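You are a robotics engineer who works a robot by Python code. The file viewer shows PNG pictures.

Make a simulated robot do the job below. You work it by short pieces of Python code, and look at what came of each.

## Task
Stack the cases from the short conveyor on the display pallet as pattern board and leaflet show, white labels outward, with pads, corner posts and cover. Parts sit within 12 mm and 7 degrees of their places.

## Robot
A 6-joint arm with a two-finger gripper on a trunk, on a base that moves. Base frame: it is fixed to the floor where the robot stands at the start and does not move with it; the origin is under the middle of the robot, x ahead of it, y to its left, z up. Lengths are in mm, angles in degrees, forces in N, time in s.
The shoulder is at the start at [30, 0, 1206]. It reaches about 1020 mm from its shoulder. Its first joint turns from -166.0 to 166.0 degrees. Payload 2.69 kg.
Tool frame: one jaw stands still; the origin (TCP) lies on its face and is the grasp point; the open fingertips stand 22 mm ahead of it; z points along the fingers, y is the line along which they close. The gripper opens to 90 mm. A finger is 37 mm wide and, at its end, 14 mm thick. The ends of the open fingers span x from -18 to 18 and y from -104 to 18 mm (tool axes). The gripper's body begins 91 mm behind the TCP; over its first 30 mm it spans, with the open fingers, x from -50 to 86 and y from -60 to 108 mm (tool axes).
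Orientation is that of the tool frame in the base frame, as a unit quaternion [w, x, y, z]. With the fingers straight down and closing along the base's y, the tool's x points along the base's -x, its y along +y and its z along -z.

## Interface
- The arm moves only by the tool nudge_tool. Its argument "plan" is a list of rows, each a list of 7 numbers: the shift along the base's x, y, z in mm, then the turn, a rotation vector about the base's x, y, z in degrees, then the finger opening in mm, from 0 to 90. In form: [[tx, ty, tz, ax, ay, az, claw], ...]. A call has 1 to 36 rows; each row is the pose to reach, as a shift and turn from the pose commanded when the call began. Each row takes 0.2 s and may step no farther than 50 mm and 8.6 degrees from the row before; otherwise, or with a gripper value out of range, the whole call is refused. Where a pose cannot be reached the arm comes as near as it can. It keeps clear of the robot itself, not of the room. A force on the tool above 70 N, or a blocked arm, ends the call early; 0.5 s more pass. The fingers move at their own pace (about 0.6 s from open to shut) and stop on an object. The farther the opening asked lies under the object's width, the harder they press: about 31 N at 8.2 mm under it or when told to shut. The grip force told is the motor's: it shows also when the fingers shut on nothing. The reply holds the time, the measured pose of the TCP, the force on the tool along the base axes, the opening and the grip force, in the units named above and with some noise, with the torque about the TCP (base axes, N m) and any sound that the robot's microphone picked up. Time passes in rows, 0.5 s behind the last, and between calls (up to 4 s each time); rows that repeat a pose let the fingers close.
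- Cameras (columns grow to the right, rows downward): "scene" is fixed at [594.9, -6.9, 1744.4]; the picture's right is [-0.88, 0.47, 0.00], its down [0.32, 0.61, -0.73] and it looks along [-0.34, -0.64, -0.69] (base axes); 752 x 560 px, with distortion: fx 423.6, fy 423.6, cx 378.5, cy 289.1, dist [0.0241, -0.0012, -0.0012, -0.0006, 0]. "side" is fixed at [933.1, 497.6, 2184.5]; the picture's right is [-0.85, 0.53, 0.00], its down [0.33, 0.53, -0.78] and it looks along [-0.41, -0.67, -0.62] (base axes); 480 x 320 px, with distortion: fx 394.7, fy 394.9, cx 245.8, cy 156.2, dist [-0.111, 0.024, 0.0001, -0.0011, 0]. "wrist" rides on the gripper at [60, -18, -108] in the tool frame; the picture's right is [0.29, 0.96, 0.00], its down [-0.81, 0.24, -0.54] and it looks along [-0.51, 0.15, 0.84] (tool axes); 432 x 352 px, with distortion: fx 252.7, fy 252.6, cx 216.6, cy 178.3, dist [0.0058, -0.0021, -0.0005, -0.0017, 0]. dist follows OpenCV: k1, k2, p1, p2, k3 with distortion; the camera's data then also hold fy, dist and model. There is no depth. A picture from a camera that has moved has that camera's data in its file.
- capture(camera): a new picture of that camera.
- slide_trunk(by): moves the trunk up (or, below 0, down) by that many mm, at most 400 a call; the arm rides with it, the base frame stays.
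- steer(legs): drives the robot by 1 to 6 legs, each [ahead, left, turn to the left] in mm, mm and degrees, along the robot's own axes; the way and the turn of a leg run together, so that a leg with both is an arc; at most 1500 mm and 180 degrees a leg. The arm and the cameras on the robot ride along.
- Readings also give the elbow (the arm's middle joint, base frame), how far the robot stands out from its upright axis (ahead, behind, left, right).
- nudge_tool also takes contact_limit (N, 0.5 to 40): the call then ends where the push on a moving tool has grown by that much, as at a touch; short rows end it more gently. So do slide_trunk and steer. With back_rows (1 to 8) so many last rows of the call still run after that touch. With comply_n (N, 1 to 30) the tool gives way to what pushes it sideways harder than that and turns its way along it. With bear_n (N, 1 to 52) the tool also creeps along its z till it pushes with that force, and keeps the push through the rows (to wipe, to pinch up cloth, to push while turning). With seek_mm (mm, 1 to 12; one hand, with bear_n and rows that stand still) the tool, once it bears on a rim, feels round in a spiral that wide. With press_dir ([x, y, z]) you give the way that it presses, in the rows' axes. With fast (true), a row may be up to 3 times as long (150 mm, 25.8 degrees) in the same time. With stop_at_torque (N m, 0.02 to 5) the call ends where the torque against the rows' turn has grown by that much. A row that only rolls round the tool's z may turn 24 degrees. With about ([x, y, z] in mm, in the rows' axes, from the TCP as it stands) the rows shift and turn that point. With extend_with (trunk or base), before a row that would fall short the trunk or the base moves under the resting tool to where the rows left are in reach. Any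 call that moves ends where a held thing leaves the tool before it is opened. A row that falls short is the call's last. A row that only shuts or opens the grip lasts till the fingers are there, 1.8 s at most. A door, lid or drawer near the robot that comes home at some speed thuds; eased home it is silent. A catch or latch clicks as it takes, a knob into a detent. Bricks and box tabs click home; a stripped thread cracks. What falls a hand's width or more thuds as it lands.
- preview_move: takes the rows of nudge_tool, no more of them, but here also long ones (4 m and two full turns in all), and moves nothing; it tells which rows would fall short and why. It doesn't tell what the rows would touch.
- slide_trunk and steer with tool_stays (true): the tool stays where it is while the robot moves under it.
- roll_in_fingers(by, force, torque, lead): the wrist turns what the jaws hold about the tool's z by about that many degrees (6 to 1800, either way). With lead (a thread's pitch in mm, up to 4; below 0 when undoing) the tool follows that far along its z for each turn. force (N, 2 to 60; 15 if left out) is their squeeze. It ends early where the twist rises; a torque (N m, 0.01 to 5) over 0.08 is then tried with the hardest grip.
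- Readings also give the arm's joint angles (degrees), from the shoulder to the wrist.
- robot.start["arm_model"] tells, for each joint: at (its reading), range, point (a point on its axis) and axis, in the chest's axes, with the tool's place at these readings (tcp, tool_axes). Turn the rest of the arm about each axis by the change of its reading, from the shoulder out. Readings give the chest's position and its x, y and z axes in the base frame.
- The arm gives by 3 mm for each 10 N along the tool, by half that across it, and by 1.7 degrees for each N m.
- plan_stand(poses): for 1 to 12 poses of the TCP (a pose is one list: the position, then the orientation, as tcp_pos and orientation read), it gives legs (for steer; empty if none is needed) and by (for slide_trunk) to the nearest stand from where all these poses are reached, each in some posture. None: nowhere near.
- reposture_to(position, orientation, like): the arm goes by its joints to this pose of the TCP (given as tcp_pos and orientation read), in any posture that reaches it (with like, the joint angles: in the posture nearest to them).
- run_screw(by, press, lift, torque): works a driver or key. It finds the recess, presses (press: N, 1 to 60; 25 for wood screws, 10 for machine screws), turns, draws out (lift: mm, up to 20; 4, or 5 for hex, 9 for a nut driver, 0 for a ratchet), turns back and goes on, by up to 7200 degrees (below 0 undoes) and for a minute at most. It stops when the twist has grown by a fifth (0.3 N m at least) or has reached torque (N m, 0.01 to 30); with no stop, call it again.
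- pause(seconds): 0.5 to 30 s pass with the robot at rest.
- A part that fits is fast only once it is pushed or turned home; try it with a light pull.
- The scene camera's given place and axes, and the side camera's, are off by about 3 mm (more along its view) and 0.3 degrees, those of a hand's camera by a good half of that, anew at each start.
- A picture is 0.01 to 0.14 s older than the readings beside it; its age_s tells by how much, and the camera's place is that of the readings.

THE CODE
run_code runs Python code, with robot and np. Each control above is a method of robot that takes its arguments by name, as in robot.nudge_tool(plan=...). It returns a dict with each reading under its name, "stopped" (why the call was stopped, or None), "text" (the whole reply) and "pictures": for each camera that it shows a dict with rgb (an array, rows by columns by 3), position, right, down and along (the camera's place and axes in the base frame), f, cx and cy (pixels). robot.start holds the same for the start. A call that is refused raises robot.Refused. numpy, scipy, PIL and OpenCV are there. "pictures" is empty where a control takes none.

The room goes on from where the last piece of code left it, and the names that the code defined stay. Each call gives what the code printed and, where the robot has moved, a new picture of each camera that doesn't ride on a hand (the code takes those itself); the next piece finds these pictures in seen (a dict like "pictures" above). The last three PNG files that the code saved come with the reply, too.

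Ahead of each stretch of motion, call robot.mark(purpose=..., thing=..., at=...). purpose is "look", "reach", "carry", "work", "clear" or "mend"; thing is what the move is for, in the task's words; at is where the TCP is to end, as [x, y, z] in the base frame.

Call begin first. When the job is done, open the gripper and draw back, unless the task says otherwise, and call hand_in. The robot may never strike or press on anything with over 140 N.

Request:
begin()

```text
The code runs in /workdir/runs/start0.
time: 0.0
tcp_pos: [-34.3, -530.5, 1254.3]
orientation: [0.0, 0.0, 1.0, 0.001]
force: [0.8, 0.0, 0.2]
ft_torque: [-0.01, -0.01, 0.0]
opening: 90.1
grip_force: 0.1
joint angles: [97.0, 18.2, 0.0, 91.1, 0.0, 70.6, -97.0]
elbow: [9.9, -163.5, 1578.3]
trunk travel left (down, up): [-275.0, 265.0]
robot x, y, heading: [0.4, -2.5, 0.2]
stands out: [270.0, 270.0, 270.0, 637.0]
chest position: [-0.2, -3.2, 1205.6]
chest axes: [[1.0, 0.0, -0.0001], [0.0, 1.0, 0.0024], [0.0001, -0.0024, 1.0]]
at 0 s; pictures: scene, side
```

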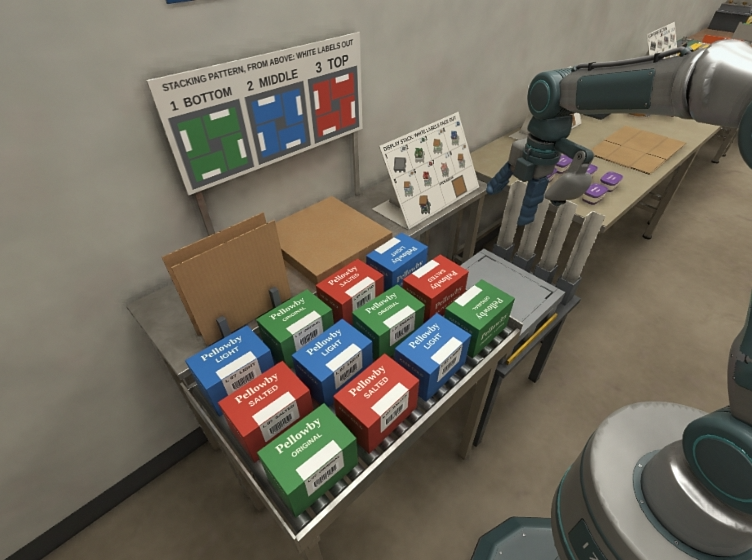

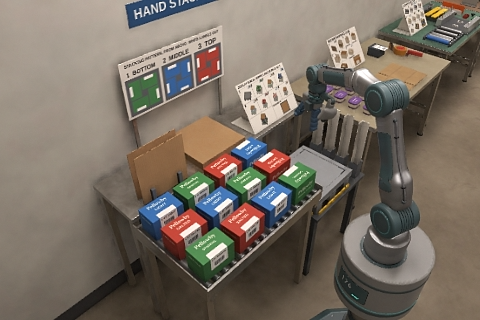

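```python
import cv2, json
from PIL import Image
print(robot.start.keys())
print({k:v for k,v in robot.start.items() if k not in ('pictures','text')})
print(robot.start['pictures'].keys())
for k,p in robot.start['pictures'].items():
    print(k,{a:b for a,b in p.items() if a!='rgb'})
r=robot.capture(camera='wrist')
print(r['text'])
w=r['pictures']['wrist']
print({a:b for a,b in w.items() if a!='rgb'})
def save(img,name,s=1,box=None):
    if box: img=img[box[1]:box[3],box[0]:box[2]]
    im=cv2.resize(np.ascontiguousarray(img),None,fx=s,fy=s,interpolation=cv2.INTER_CUBIC)
    Image.fromarray(im).save(name)
save(w['rgb'],'w.png',2)
sc=robot.start['pictures']['scene']
save(sc['rgb'],'a.png',4,(140,20,380,210))
save(sc['rgb'],'b.png',8,(370,100,490,235))
```

```text
dict_keys(['stopped', 'text', 'time', 'tcp_pos', 'orientation', 'force', 'ft_torque', 'opening', 'grip_force', 'joint angles', 'elbow', 'trunk travel left (down, up)', 'robot x, y, heading', 'stands out', 'chest position', 'chest axes', 'pictures', 'arm_model'])
{'stopped': None, 'time': 0.0, 'tcp_pos': [-34.3, -530.5, 1254.3], 'orientation': [0.0, 0.0, 1.0, 0.001], 'force': [0.8, 0.0, 0.2], 'ft_torque': [-0.01, -0.01, 0.0], 'opening': 90.1, 'grip_force': 0.1, 'joint angles': [97.0, 18.2, 0.0, 91.1, 0.0, 70.6, -97.0], 'elbow': [9.9, -163.5, 1578.3], 'trunk travel left (down, up)': [-275.0, 265.0], 'robot x, y, heading': [0.4, -2.5, 0.2], 'stands out': [270.0, 270.0, 270.0, 637.0], 'chest position': [-0.2, -3.2, 1205.6], 'chest axes': [[1.0, 0.0, -0.0001], [0.0, 1.0, 0.0024], [0.0001, -0.0024, 1.0]], 'arm_model': {'at': [96.96, 18.21, 0.0, 91.15, 0.0, 70.57, -96.96], 'range': [[-164.0, 164.0], [-84.0, 118.0], [0.0, 0.0], [2.0, 147.0], [-164.0, 164.0], [-115.0, 115.0], [-172.0, 172.0]], 'point': [[29.9, 2.5, -172.5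], [29.9, 2.9, 0.7], [25.3, -34.5, 116.3], [9.9, -159.3, 374.0], [-5.4, -284.5, 371.9], [-34.5, -523.1, 288.1], [-34.5, -523.4, 218.1]], 'axis': [[0.0001, -0.0024, -1.0], [0.9926, -0.1213, 0.0004], [0.0, 0.0, 0.0], [0.9926, -0.1213, 0.0004], [-0.1144, -0.9373, -0.3292], [0.9926, -0.1213, 0.0004], [0.0, -0.0037, -1.0]], 'slides': [False, False, False, False, False, False, False], 'tcp': [-34.5, -524.0, 50.1], 'tool_axes': [[-1.0, 0.0001, 0.0], [0.0001, 1.0, -0.0037], [0.0, -0.0037, -1.0]]}}
dict_keys(['scene', 'wrist', 'side'])
scene {'position': array([ 594.9,   -6.9, 1744.4]), 'right': array([-0.882 ,  0.4713,  0.    ]), 'down': array([ 0.3237,  0.6057, -0.7269]), 'along': array([-0.3426, -0.6411, -0.6868]), 'f': 423.6, 'cx': 378.5, 'cy': 289.1, 'fy': 423.6, 'dist': array([ 0.0241, -0.0012, -0.0012, -0.0006,  0.    ]), 'model': 'radial', 'age_s': 0.129}
wrist {'position': array([ -94.5, -548.9, 1360. ]), 'right': array([-0.2883,  0.9575,  0.002 ]), 'down': array([0.8084, 0.2423, 0.5365]), 'along': array([ 0.5132,  0.1562, -0.8439]), 'f': 252.7, 'cx': 216.6, 'cy': 178.3, 'fy': 252.6, 'dist': array([ 0.0058, -0.0021, -0.0005, -0.0017,  0.    ]), 'model': 'radial', 'age_s': 0.031}
side {'position': array([ 933.1,  497.6, 2184.5]), 'right': array([-0.8494,  0.5278,  0.    ]), 'down': array([ 0.3281,  0.5281, -0.7833]), 'along': array([-0.4134, -0.6653, -0.6217]), 'f': 394.7, 'cx': 245.8, 'cy': 156.2, 'fy': 394.9, 'dist': array([-1.11e-01,  2.40e-02,  1.00e-04, -1.10e-03,  0.00e+00]), 'model': 'radial', 'age_s': 0.07}
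taken
{'position': array([ -94.5, -548.9, 1360. ]), 'right': array([-0.2883,  0.9575,  0.002 ]), 'down': array([0.8084, 0.2423, 0.5365]), 'along': array([ 0.5132,  0.1562, -0.8439]), 'f': 252.7, 'cx': 216.6, 'cy': 178.3, 'fy': 252.6, 'dist': array([ 0.0058, -0.0021, -0.0005, -0.0017,  0.    ]), 'model': 'radial', 'age_s': 0.031}
at 0 s; pictures: w.png, a.png, b.png
```

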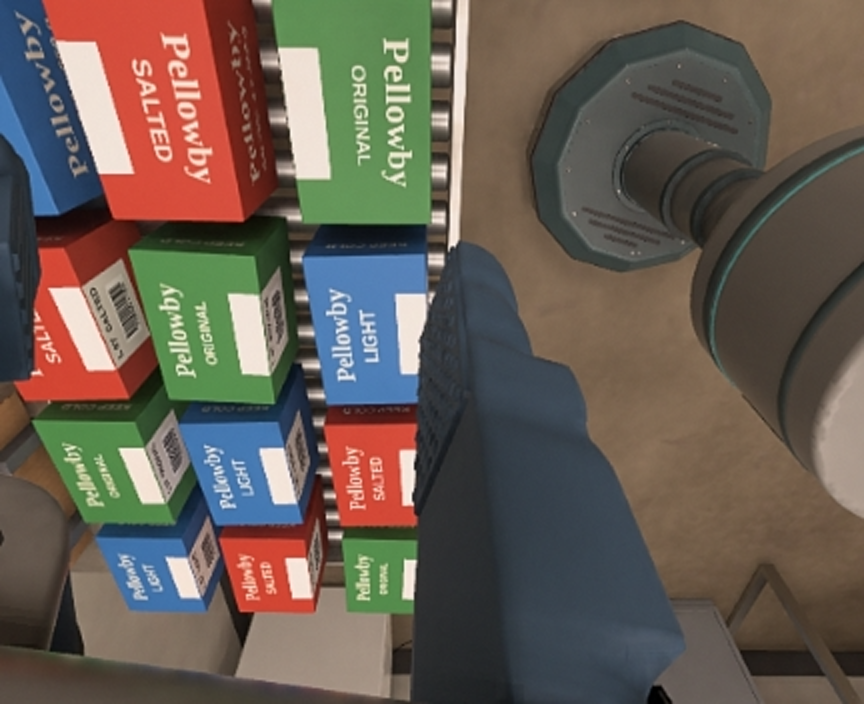

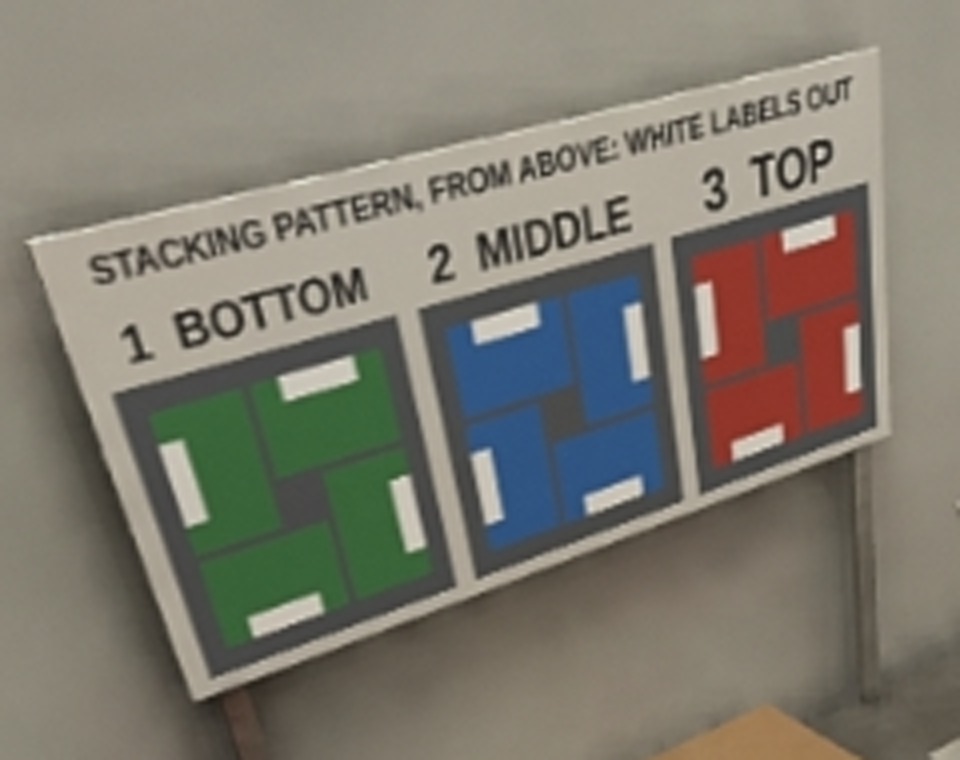

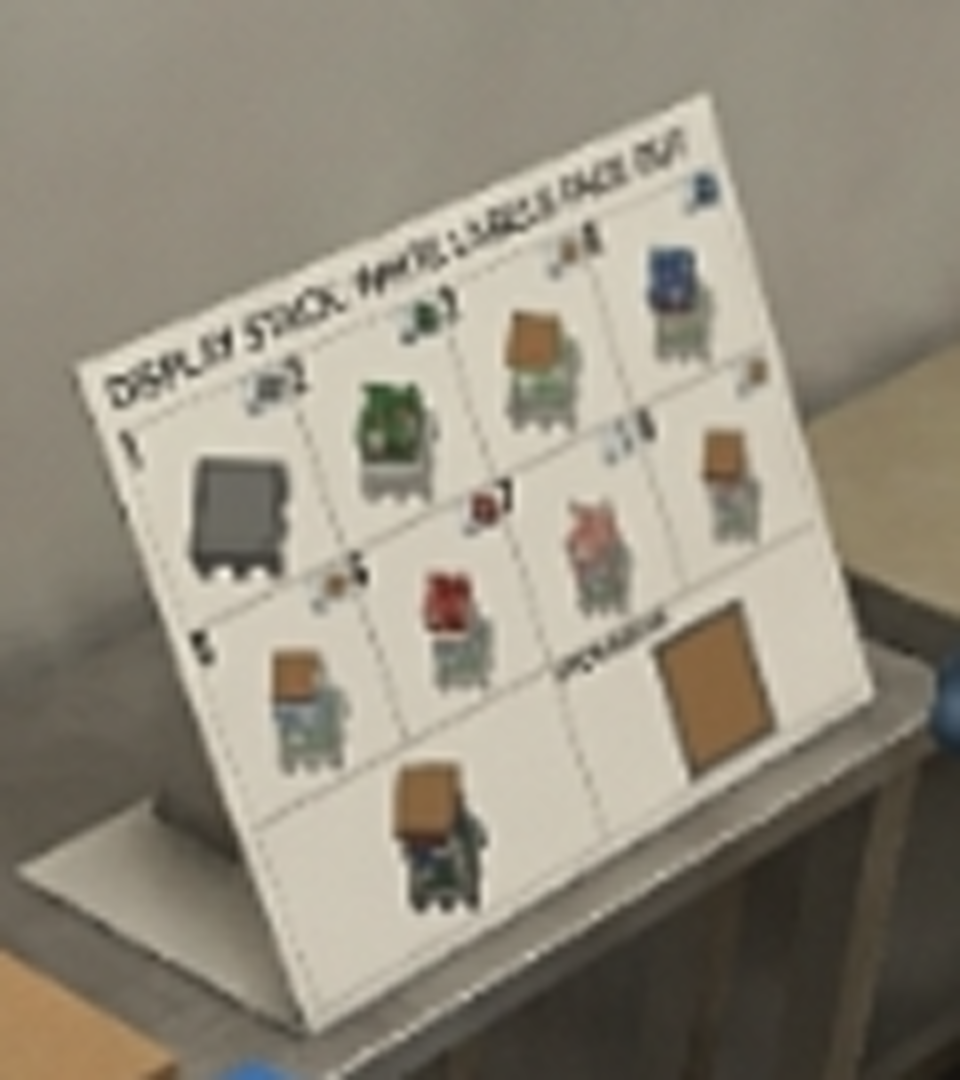

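```python
def cap(cam,n=1):
    ps=[robot.capture(camera=cam)['pictures'][cam] for i in range(n)]
    p=dict(ps[-1]); p['rgb']=np.mean([q['rgb'].astype(float) for q in ps],0).round().astype(np.uint8)
    return p
def K(p): return np.array([[p['f'],0,p['cx']],[0,p['fy'],p['cy']],[0,0,1.]])
def Rc(p): return np.array([p['right'],p['down'],p['along']],float)
def proj(p,X):
    X=np.atleast_2d(np.array(X,float)); Y=(X-p['position'])@Rc(p).T
    uv,_=cv2.projectPoints(Y,np.zeros(3),np.zeros(3),K(p),np.array(p['dist'],float))
    return uv.reshape(-1,2)
def ray(p,uv):
    uv=np.atleast_2d(np.array(uv,float))
    n=cv2.undistortPoints(uv.reshape(-1,1,2),K(p),np.array(p['dist'],float)).reshape(-1,2)
    d=np.c_[n,np.ones(len(n))]@Rc(p)
    return d/np.linalg.norm(d,axis=1)[:,None]
def onz(p,uv,z):
    d=ray(p,uv); t=(z-p['position'][2])/d[:,2]
    return p['position']+d*t[:,None]
def tri(obs):
    A=np.zeros((3,3));b=np.zeros(3)
    for p,uv in obs:
        d=ray(p,uv)[0]; M=np.eye(3)-np.outer(d,d); A+=M; b+=M@p['position']
    X=np.linalg.solve(A,b)
    return X,[ (proj(p,X)[0]-uv).round(1) for p,uv in obs]
def zoom(p,box,s,name,grid=10,pts=None,lines=None,gain=1):
    img=p['rgb'] if isinstance(p,dict) else p
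    x0,y0,x1,y1=box
    M=np.array([[s,0,-x0*s],[0,s,-y0*s]],float)
    im=cv2.warpAffine(np.clip(img*float(gain),0,255).astype(np.uint8),M,(int((x1-x0)*s),int((y1-y0)*s)),flags=cv2.INTER_CUBIC)
    if grid:
        for x in range((x0//grid+1)*grid,x1,grid):
            cv2.line(im,(int((x-x0)*s),0),(int((x-x0)*s),8),(255,255,0),1); cv2.putText(im,str(x),(int((x-x0)*s)-12,20),0,0.38,(255,255,0),1)
            for y in range((y0//grid+1)*grid,y1,grid):
                cv2.circle(im,(int((x-x0)*s),int((y-y0)*s)),1,(255,255,0),-1)
        for y in range((y0//grid+1)*grid,y1,grid):
            cv2.putText(im,str(y),(0,int((y-y0)*s)+4),0,0.38,(255,255,0),1)
    if pts is not None:
        for u,v in pts: cv2.drawMarker(im,(int(round((u-x0)*s)),int(round((v-y0)*s))),(255,0,255),0,9,1)
    if lines is not None:
        for L in lines:
            L=((np.array(L)-[x0,y0])*s*16).round().astype(np.int32)
            cv2.polylines(im,[L],False,(0,255,255),1,cv2.LINE_AA,4)
    Image.fromarray(im).save(name)
S0=cap('scene',8); D0=cap('side',8); W0=cap('wrist',6)
zoom(S0,(440,160,620,400),5,'a.png',20)
zoom(S0,(150,185,410,350),4.5,'b.png',20)
zoom(S0,(170,220,530,550),3.2,'c.png',20)
```

```text
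at 0 s; pictures: a.png, b.png, c.png
```

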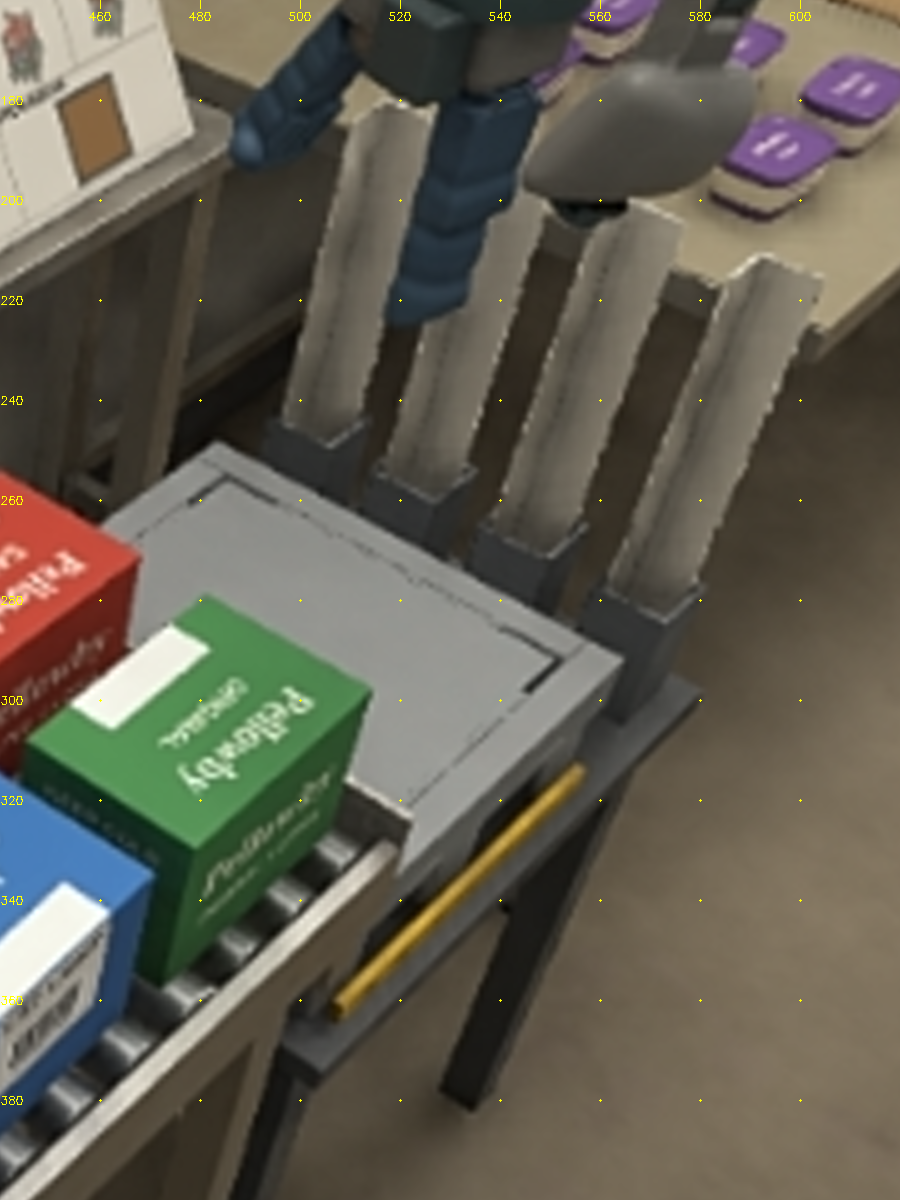

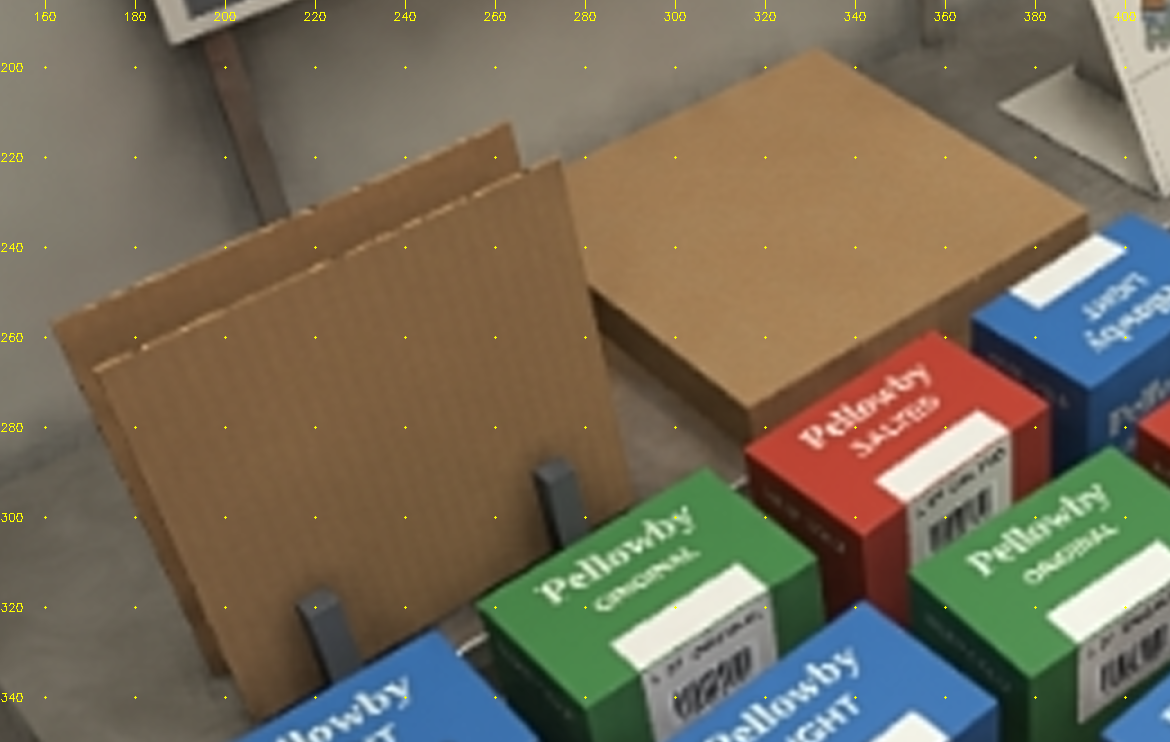

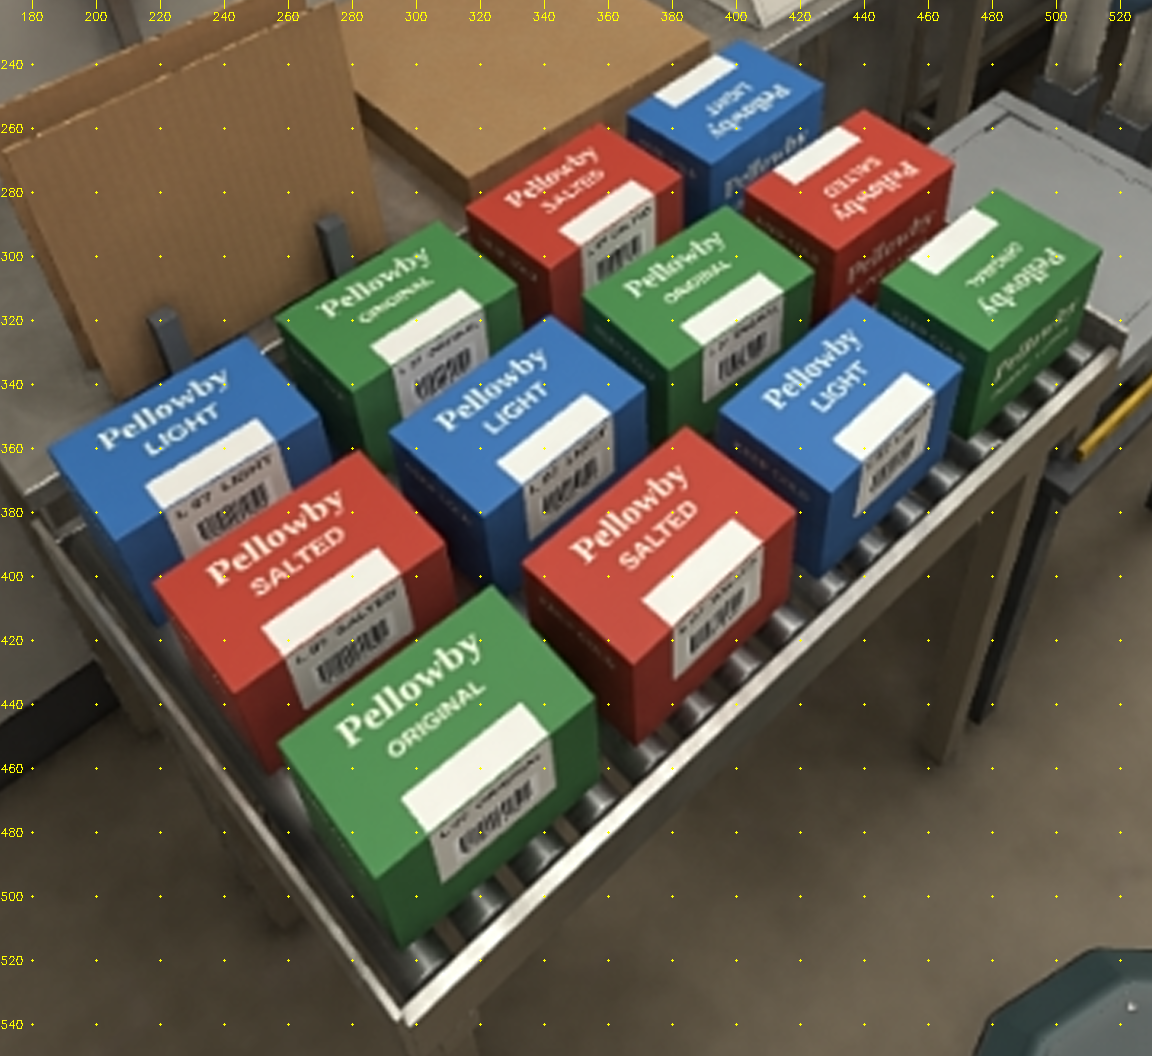

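```python
zoom(W0,(0,0,240,180),5,'a.png',20)
zoom(W0,(0,150,240,330),5,'b.png',20)
zoom(D0,(110,90,390,300),4.5,'c.png',20)
```

```text
at 0 s; pictures: a.png, b.png, c.png
```

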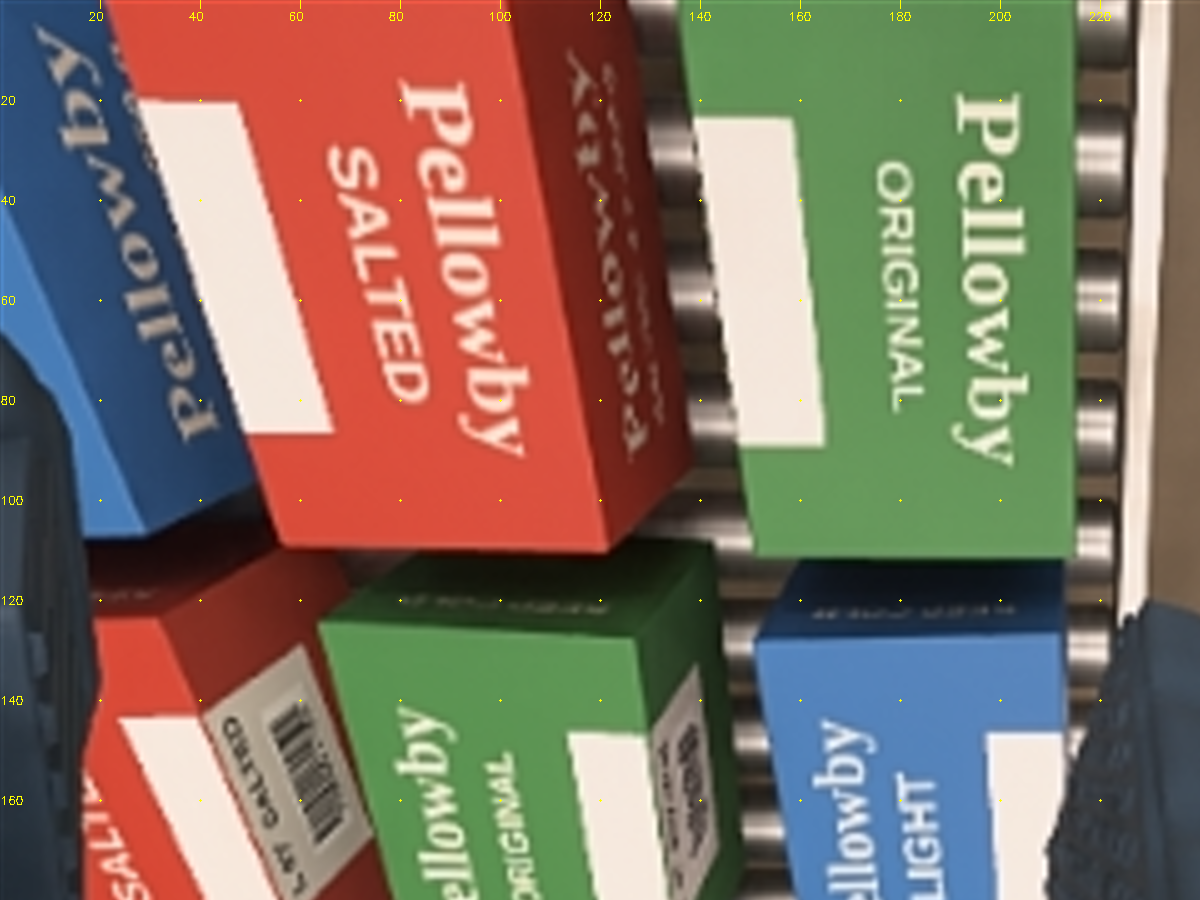

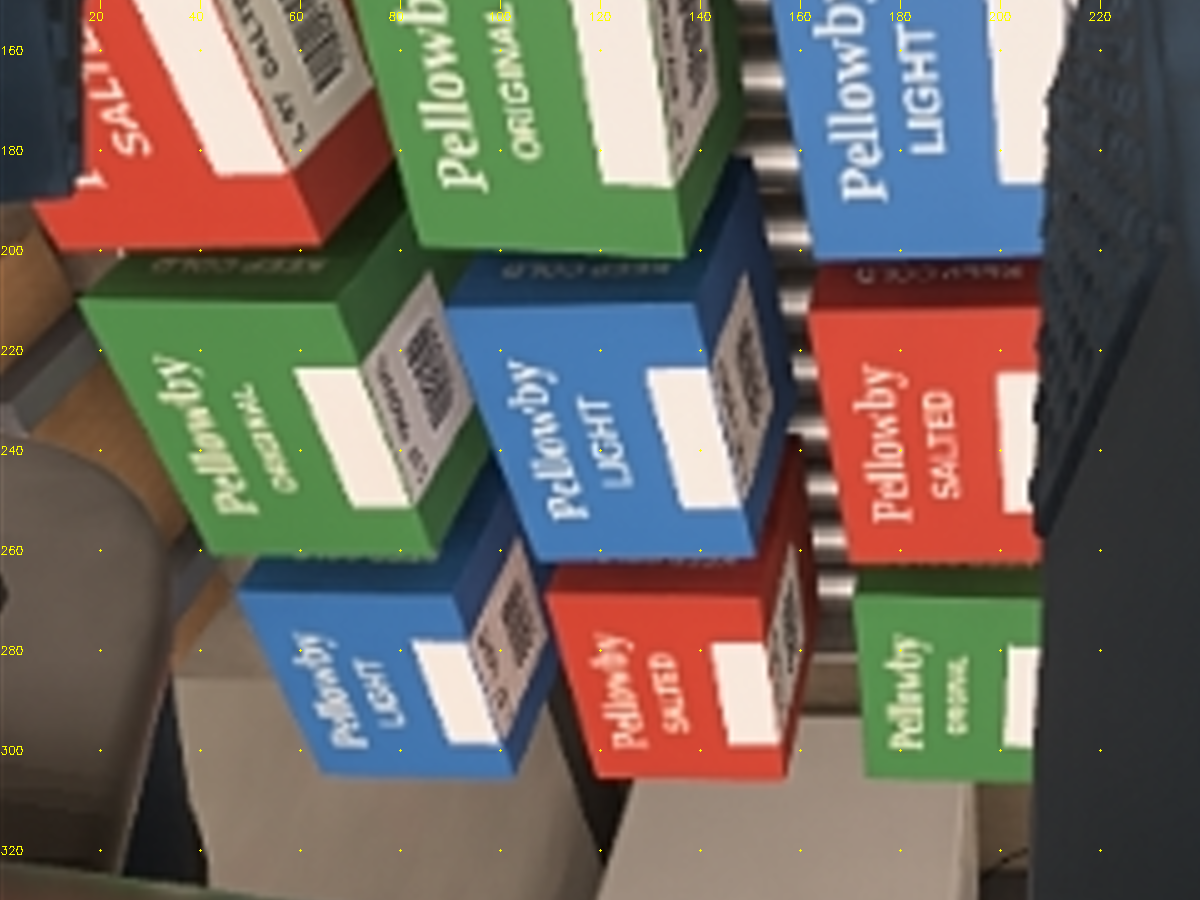

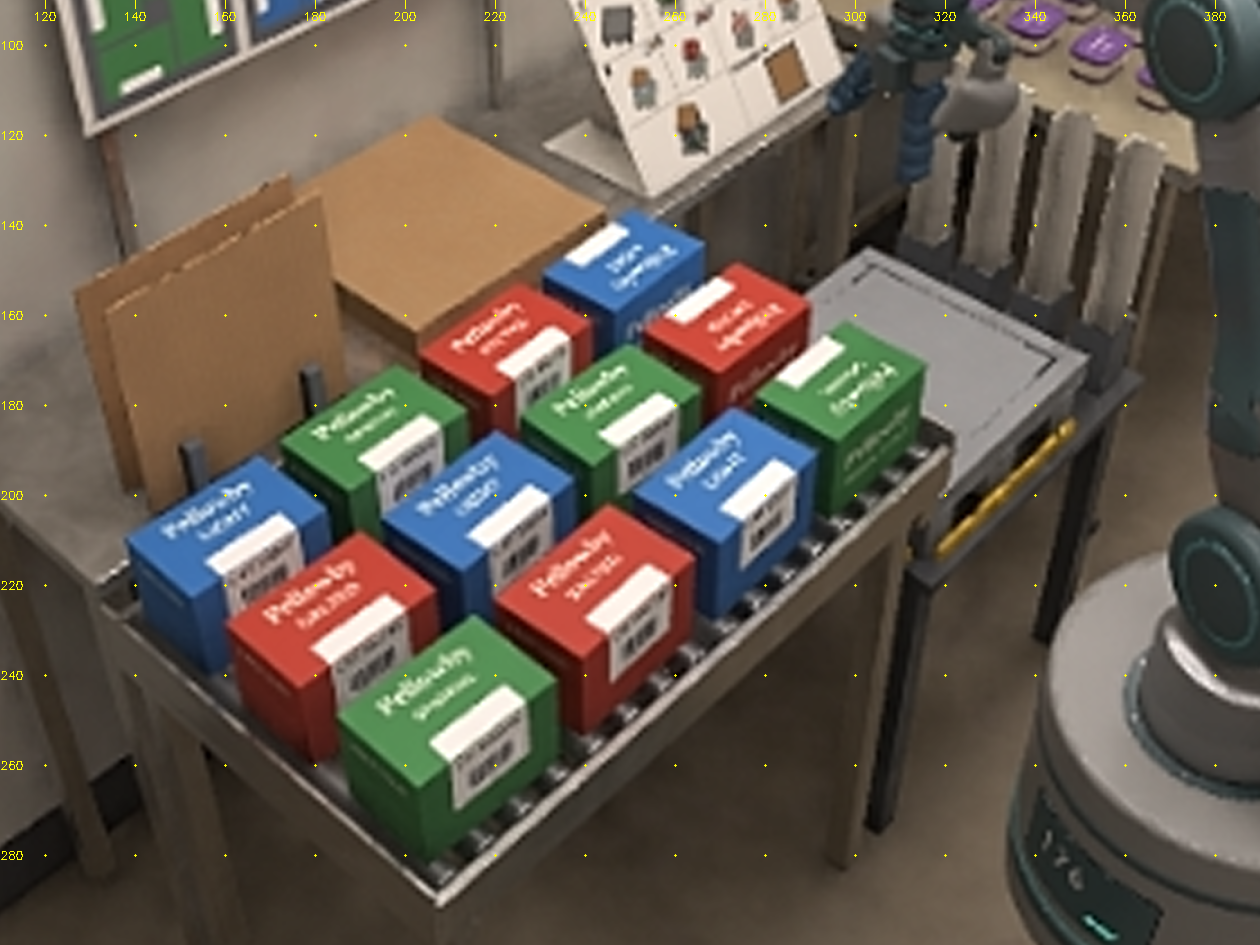

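```python
sz=lambda u,v:np.array([170+u/3.2,220+v/3.2])
wa=lambda u,v:np.array([u/5,v/5]); wb=lambda u,v:np.array([u/5,150+v/5])
dz=lambda u,v:np.array([110+u/4.5,90+v/4.5])
SC={'00':[(997,189),(1101,250),(988,347),(881,283)],'01':[(853,297),(962,369),(831,491),(719,412)],
'02':[(686,427),(796,514),(635,664),(523,565)],'03':[(491,586),(595,697),(380,877),(278,742)],
'10':[(862,110),(954,163),(838,250),(744,191)],'11':[(726,206),(813,272),(668,369),(583,297)],
'12':[(550,315),(644,386),(481,514),(389,433)],'13':[(358,451),(446,545),(236,692),(153,584)],
'20':[(737,40),(822,88),(711,164),(627,115)],'21':[(599,123),(682,175),(550,267),(467,210)],
'22':[(436,222),(518,286),(353,391),(276,318)],'23':[(247,337),(321,416),(117,539),(49,451)]}
WC={('00',3):wa(756,556),('00',2):wa(1076,557),('10',3):wa(281,545),('10',2):wa(608,552),('01',0):wa(756,638),('01',1):wa(1062,633),
('11',0):wa(319,621),('11',1):wa(633,639),('11',3):wb(421,245),('11',2):wb(684,257),
('22',0):wb(79,297),('22',1):wb(335,304),('22',3):wb(213,554),('22',2):wb(434,556),
('12',0):wb(446,307),('12',1):wb(694,304),('12',3):wb(539,560),('12',2):wb(754,556),
('23',0):wb(238,591),('23',1):wb(452,595),('23',3):wb(324,773),('23',2):wb(514,776),
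('13',0):wb(547,591),('13',1):wb(759,598),('13',3):wb(599,777),('13',2):wb(786,777)}
np.set_printoptions(suppress=True,precision=1,linewidth=150)
for (k,i),uv in WC.items():
    print(k,i,*tri([(S0,sz(*SC[k][i])),(W0,uv)]))
```

```text
00 3 [  67.6 -616.1  931.2] [array([-0.1, -0. ]), array([ 0.1, -0.1])]
00 2 [  35.8 -512.8  936.2] [array([0.6, 0.3]), array([-0.9,  0.3])]
10 3 [ 110.1 -769.9  931.1] [array([-0.3, -0.3]), array([ 0.8, -0.2])]
10 2 [  79.5 -663.7  934.2] [array([-0.1, -0.1]), array([ 0.3, -0.1])]
01 0 [  97.3 -612.2  931.9] [array([0.2, 0.1]), array([-0.4,  0.1])]
01 1 [  64.6 -508.5  930.6] [array([0.2, 0.1]), array([-0.3,  0.1])]
11 0 [ 134.7 -758.6  932. ] [array([-0.1, -0.1]), array([ 0.3, -0.1])]
11 1 [ 110.4 -653.6  930.9] [array([0., 0.]), array([-0., -0.])]
11 3 [ 293.9 -719.9  932.1] [array([-0.4, -0.5]), array([ 0.9, -0.3])]
11 2 [ 269.1 -615.1  933.5] [array([0., 0.]), array([-0.1,  0. ])]
22 0 [ 367.4 -861.7  930.6] [array([-0.1, -0.2]), array([ 0.4, -0.2])]
22 1 [ 336.5 -754.5  933.7] [array([-0.3, -0.4]), array([ 0.6, -0.3])]
22 3 [ 523.1 -814.5  933.3] [array([-0.3, -0.5]), array([ 0.7, -0.3])]
22 2 [ 493.  -709.8  934.5] [array([-0.1, -0.2]), array([ 0.3, -0.1])]
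12 0 [ 326.4 -710.6  933.3] [array([0.1, 0.1]), array([-0.2,  0.1])]
12 1 [ 293.6 -608.   933.9] [array([0.1, 0.1]), array([-0.2,  0.1])]
12 3 [ 482.3 -659.5  933.6] [array([-0.2, -0.3]), array([ 0.3, -0.2])]
12 2 [ 449.  -557.8  934.6] [array([0.3, 0.3]), array([-0.3,  0.1])]
23 0 [ 549.2 -804.2  933.8] [array([-0.2, -0.4]), array([ 0.5, -0.3])]
23 1 [ 522.  -699.8  933.5] [array([-0.3, -0.5]), array([ 0.6, -0.3])]
23 3 [ 707.8 -764.8  932.2] [array([-0.5, -0.8]), array([ 0.8, -0.5])]
23 2 [ 679.4 -660.4  934. ] [array([-0.1, -0.2]), array([ 0.2, -0.1])]
13 0 [ 507.8 -654.7  932.4] [array([-0.1, -0.1]), array([ 0.1, -0.1])]
13 1 [ 480.5 -548.7  933.3] [array([-0.3, -0.4]), array([ 0.4, -0.2])]
13 3 [ 665.6 -612.7  934.3] [array([-0.2, -0.3]), array([ 0.3, -0.2])]
13 2 [ 636.9 -508.8  933.8] [array([-0.1, -0.1]), array([ 0.1, -0. ])]
at 0 s; pictures: none, as the robot has not moved
```

```python
for k,v in SC.items():
    P=onz(S0,[sz(*q) for q in v],933)
    print(k,P[:,:2].mean(0),[round(np.linalg.norm(P[i]-P[(i+1)%4]),1) for i in range(4)], round(np.degrees(np.arctan2(*(P[2]+P[3]-P[0]-P[1])[1::-1])),1))
def height_at(p,uv,xy):
    d=ray(p,uv)[0]; t=np.dot(np.array(xy)-p['position'][:2],d[:2])/np.dot(d[:2],d[:2]); return p['position']+t*d
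print(height_at(S0,sz(968,437),onz(S0,sz(988,347),933)[0,:2]))
print(height_at(S0,sz(402,948),onz(S0,sz(380,877),933)[0,:2]))
print(height_at(S0,sz(637,745),onz(S0,sz(635,664),933)[0,:2]))
az=lambda u,v:np.array([440+u/5,160+v/5]); bz=lambda u,v:np.array([150+u/4.5,185+v/4.5])
print('pallet',tri([(S0,az(215,441)),(D0,dz(866,247))]))
print('pallet',tri([(S0,az(623,660)),(D0,dz(1088,356))]))
print('slot',tri([(S0,az(228,479)),(D0,dz(872,263))]))
print('slot',tri([(S0,az(563,660)),(D0,dz(1056,358))]))
print('post top',tri([(S0,az(760,257)),(D0,dz(1138,137))]))
print('cover',tri([(S0,bz(818,49)),(D0,dz(435,116))]),tri([(S0,bz(1088,213)),(D0,dz(607,211))]),tri([(S0,bz(750,408)),(D0,dz(414,331))]))
print('pad',tri([(S0,bz(94,371)),(D0,dz(105,310))]),tri([(S0,bz(560,157)),(D0,dz(321,192))]))
print('pad',tri([(S0,bz(52,325)),(D0,dz(75,291))]),tri([(S0,bz(510,121)),(D0,dz(289,173))]))
print('case',tri([(S0,sz(380,877)),(D0,dz(415,776))]))
```

```text
00 [ -26.1 -587.9] [np.float64(107.6), np.float64(158.5), np.float64(104.1), np.float64(165.0)] 16.2
01 [ 159.7 -534.7] [np.float64(109.3), np.float64(160.5), np.float64(106.6), np.float64(165.1)] 18.0
02 [ 345.1 -481.9] [np.float64(109.3), np.float64(160.5), np.float64(107.2), np.float64(163.9)] 17.9
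03 [ 529.9 -430.8] [np.float64(108.5), np.float64(161.3), np.float64(110.0), np.float64(162.4)] 14.1
10 [  16.6 -738.1] [np.float64(108.2), np.float64(161.9), np.float64(107.5), np.float64(164.3)] 16.2
11 [ 202.5 -685.3] [np.float64(107.7), np.float64(161.4), np.float64(104.3), np.float64(163.8)] 13.6
12 [ 387.7 -634.8] [np.float64(107.2), np.float64(163.3), np.float64(104.4), np.float64(164.2)] 18.1
13 [ 572.5 -580.8] [np.float64(109.8), np.float64(161.4), np.float64(107.5), np.float64(163.0)] 14.2
20 [  61.  -887.6] [np.float64(112.3), np.float64(157.7), np.float64(105.5), np.float64(162.6)] 18.6
21 [ 243.8 -836.5] [np.float64(107.4), np.float64(161.9), np.float64(104.5), np.float64(164.3)] 18.6
22 [ 430.  -783.6] [np.float64(109.3), np.float64(162.3), np.float64(106.6), np.float64(161.3)] 15.9
23 [ 614.3 -730.8] [np.float64(108.5), np.float64(162.1), np.float64(104.4), np.float64(163.6)] 14.3
[  33.3 -515.   818.2]
[ 596.  -358.   823.6]
[ 405.4 -406.3  820.2]
pallet (array([ -457.3, -1045. ,   651.1]), [array([ 0.3, -0.8]), array([-0.1,  0.6])])
pallet (array([-542. , -680.4,  668. ]), [array([ 0.6, -1.2]), array([-0.3,  0.8])])
slot (array([-377.5, -942.7,  717. ]), [array([ 0.7, -1.6]), array([-0.4,  1. ])])
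slot (array([-503.2, -700.8,  667.8]), [array([ 0.6, -1.1]), array([-0.3,  0.7])])
post top (array([-700.2, -799.6,  895.5]), [array([-0. , -0.9]), array([0.1, 0.5])])
cover (array([  125. , -1226.7,   970.4]), [array([ 0.5, -1.3]), array([-0.3,  0.8])]) (array([ 129.8, -803. , 1084.8]), [array([-0. , -1.1]), array([0.1, 0.6])]) (array([ 325. , -887.3,  946.6]), [array([-0.4, -0.9]), array([0.3, 0.5])])
pad (array([ 659. , -836.4, 1150.9]), [array([-0.4, -1.8]), array([0.2, 0.9])]) (array([ 403.9, -914.1, 1144.8]), [array([ 0.1, -1.2]), array([-0. ,  0.7])])
pad (array([ 672.1, -889.5, 1144.7]), [array([-0.2, -1.3]), array([0.1, 0.7])]) (array([ 416.2, -968.6, 1140.8]), [array([ 0.1, -1.3]), array([-0.1,  0.7])])
case (array([ 596.4, -345.3,  968.9]), [array([-1.8, -0.8]), array([0.9, 0.4])])
at 0 s; pictures: none, as the robot has not moved
```

```python
def q2R(q):
    from scipy.spatial.transform import Rotation as Rot
    return Rot.from_quat([q[1],q[2],q[3],q[0]]).as_matrix()
R0=q2R(robot.start['orientation']); T0=np.array(robot.start['tcp_pos'])
tp=[T0+R0@np.array(v) for v in [(0,0,0),(18,0,22),(-18,0,22),(18,-90,22),(-18,-90,22)]]
zoom(S0,(470,60,620,240),6,'a.png',20,pts=proj(S0,tp),gain=1.6)
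zoom(W0,(0,0,432,352),2.8,'b.png',40,pts=proj(W0,tp),gain=1.5)
zoom(D0,(220,0,480,200),4.5,'c.png',20,pts=proj(D0,tp),gain=1.3)
```

```text
at 0 s; pictures: a.png, b.png, c.png
```

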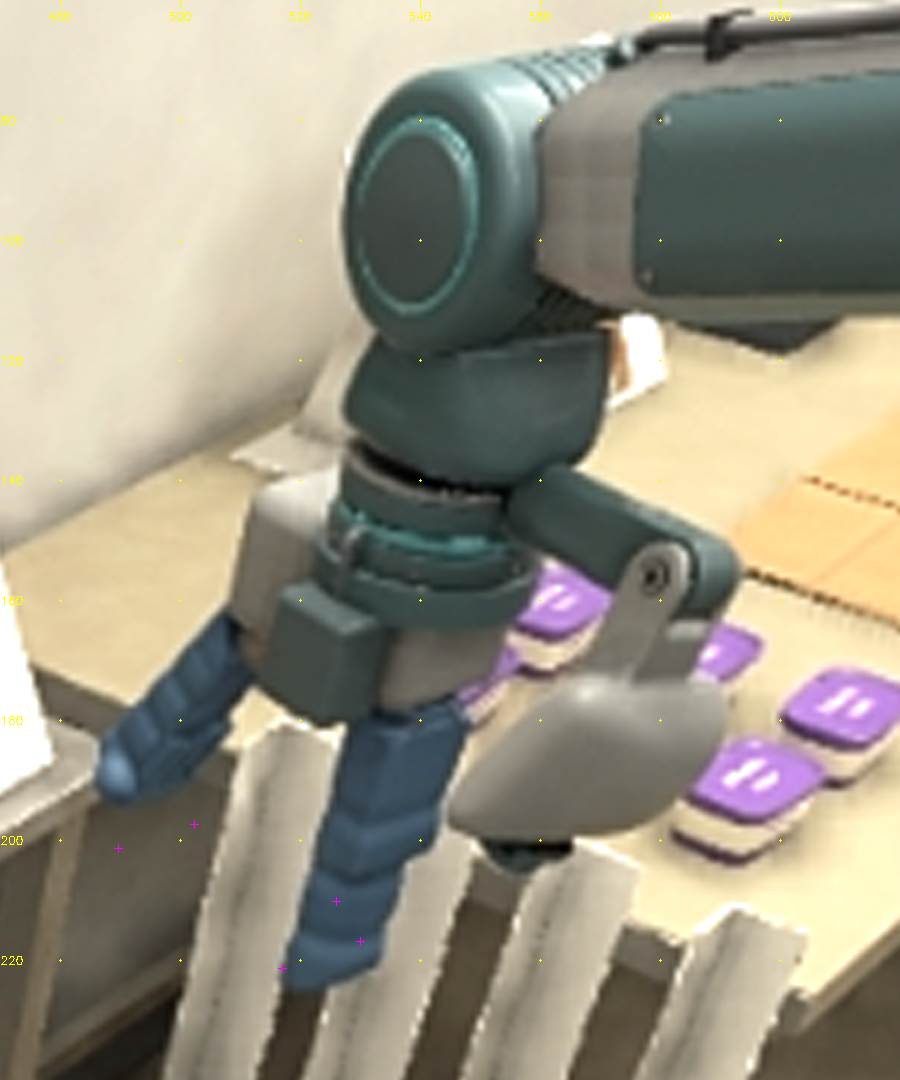

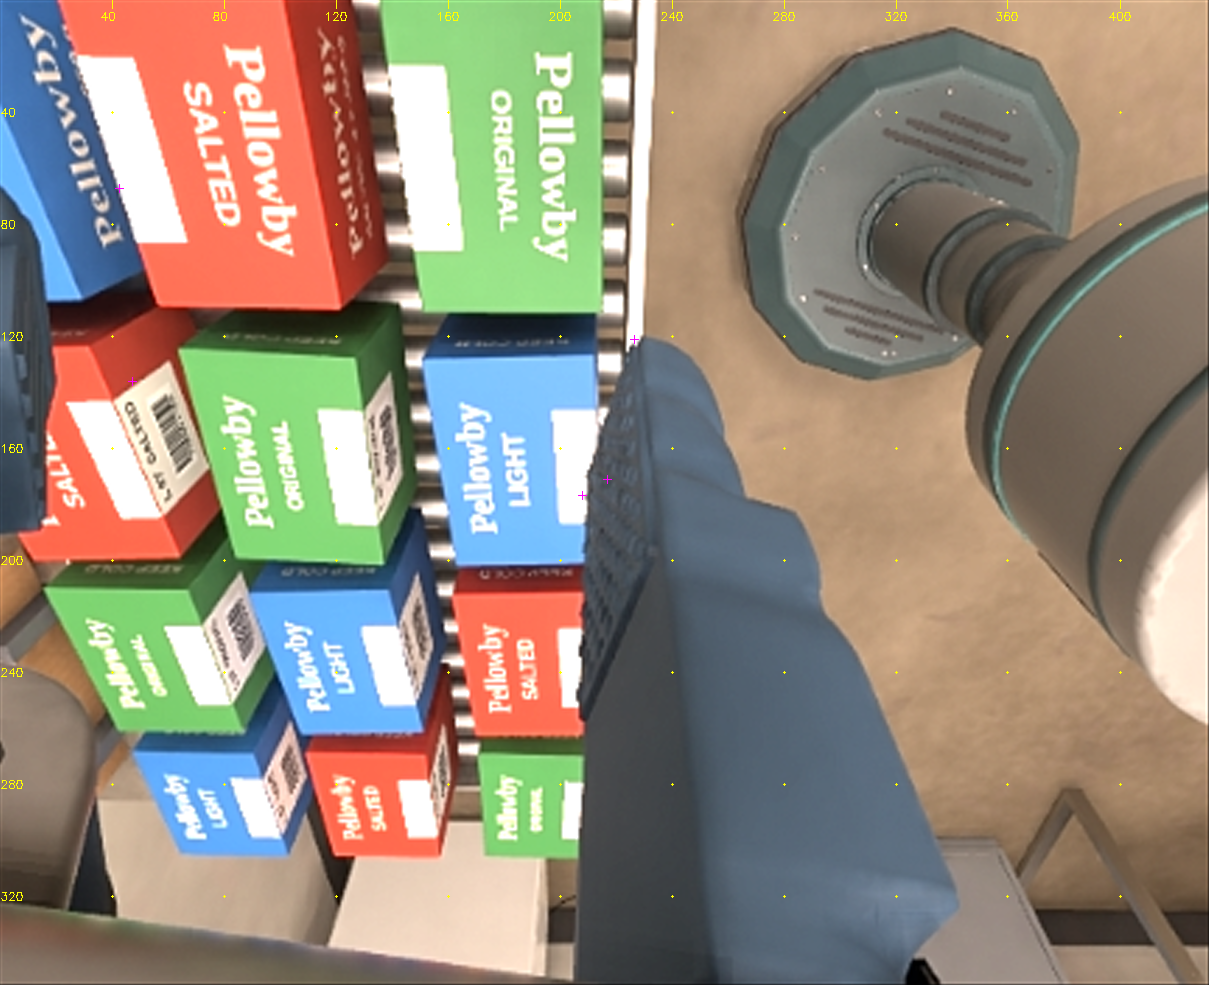

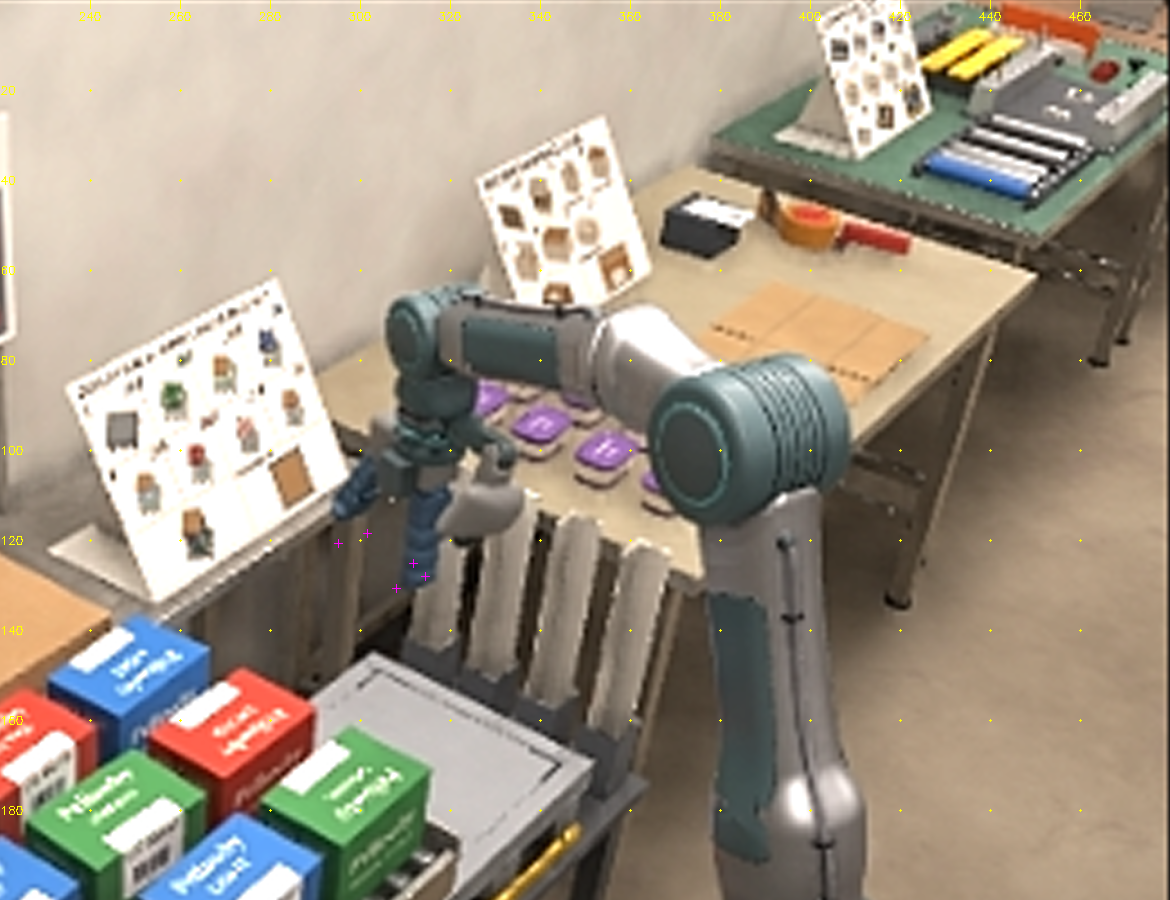

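```python
for a,b in [((508,182.5),(17,190)),((492.5,193),(20,135)),((491,193),(20,135))]:
    X,e=tri([(S0,np.array(a)),(W0,np.array(b))]); print(R0.T@(X-T0),e)
zoom(W0,(0,50,90,352),3.5,'a.png',20,gain=2.2)
zoom(S0,(478,150,548,230),13,'b.png',10,gain=2.2)
print([m for m in dir(robot) if not m.startswith('_')])
```

```text
[ -3.9 -65.  -35.8] [array([-0.6, -1.1]), array([ 9.5, -2.8])]
[-11.  -93.1   5. ] [array([0.2, 0.2]), array([-1.6,  0.3])]
[-12.6 -95.2   6.6] [array([0.4, 0.6]), array([-3.8,  0.8])]
['Refused', 'start']
at 0 s; pictures: a.png, b.png
```

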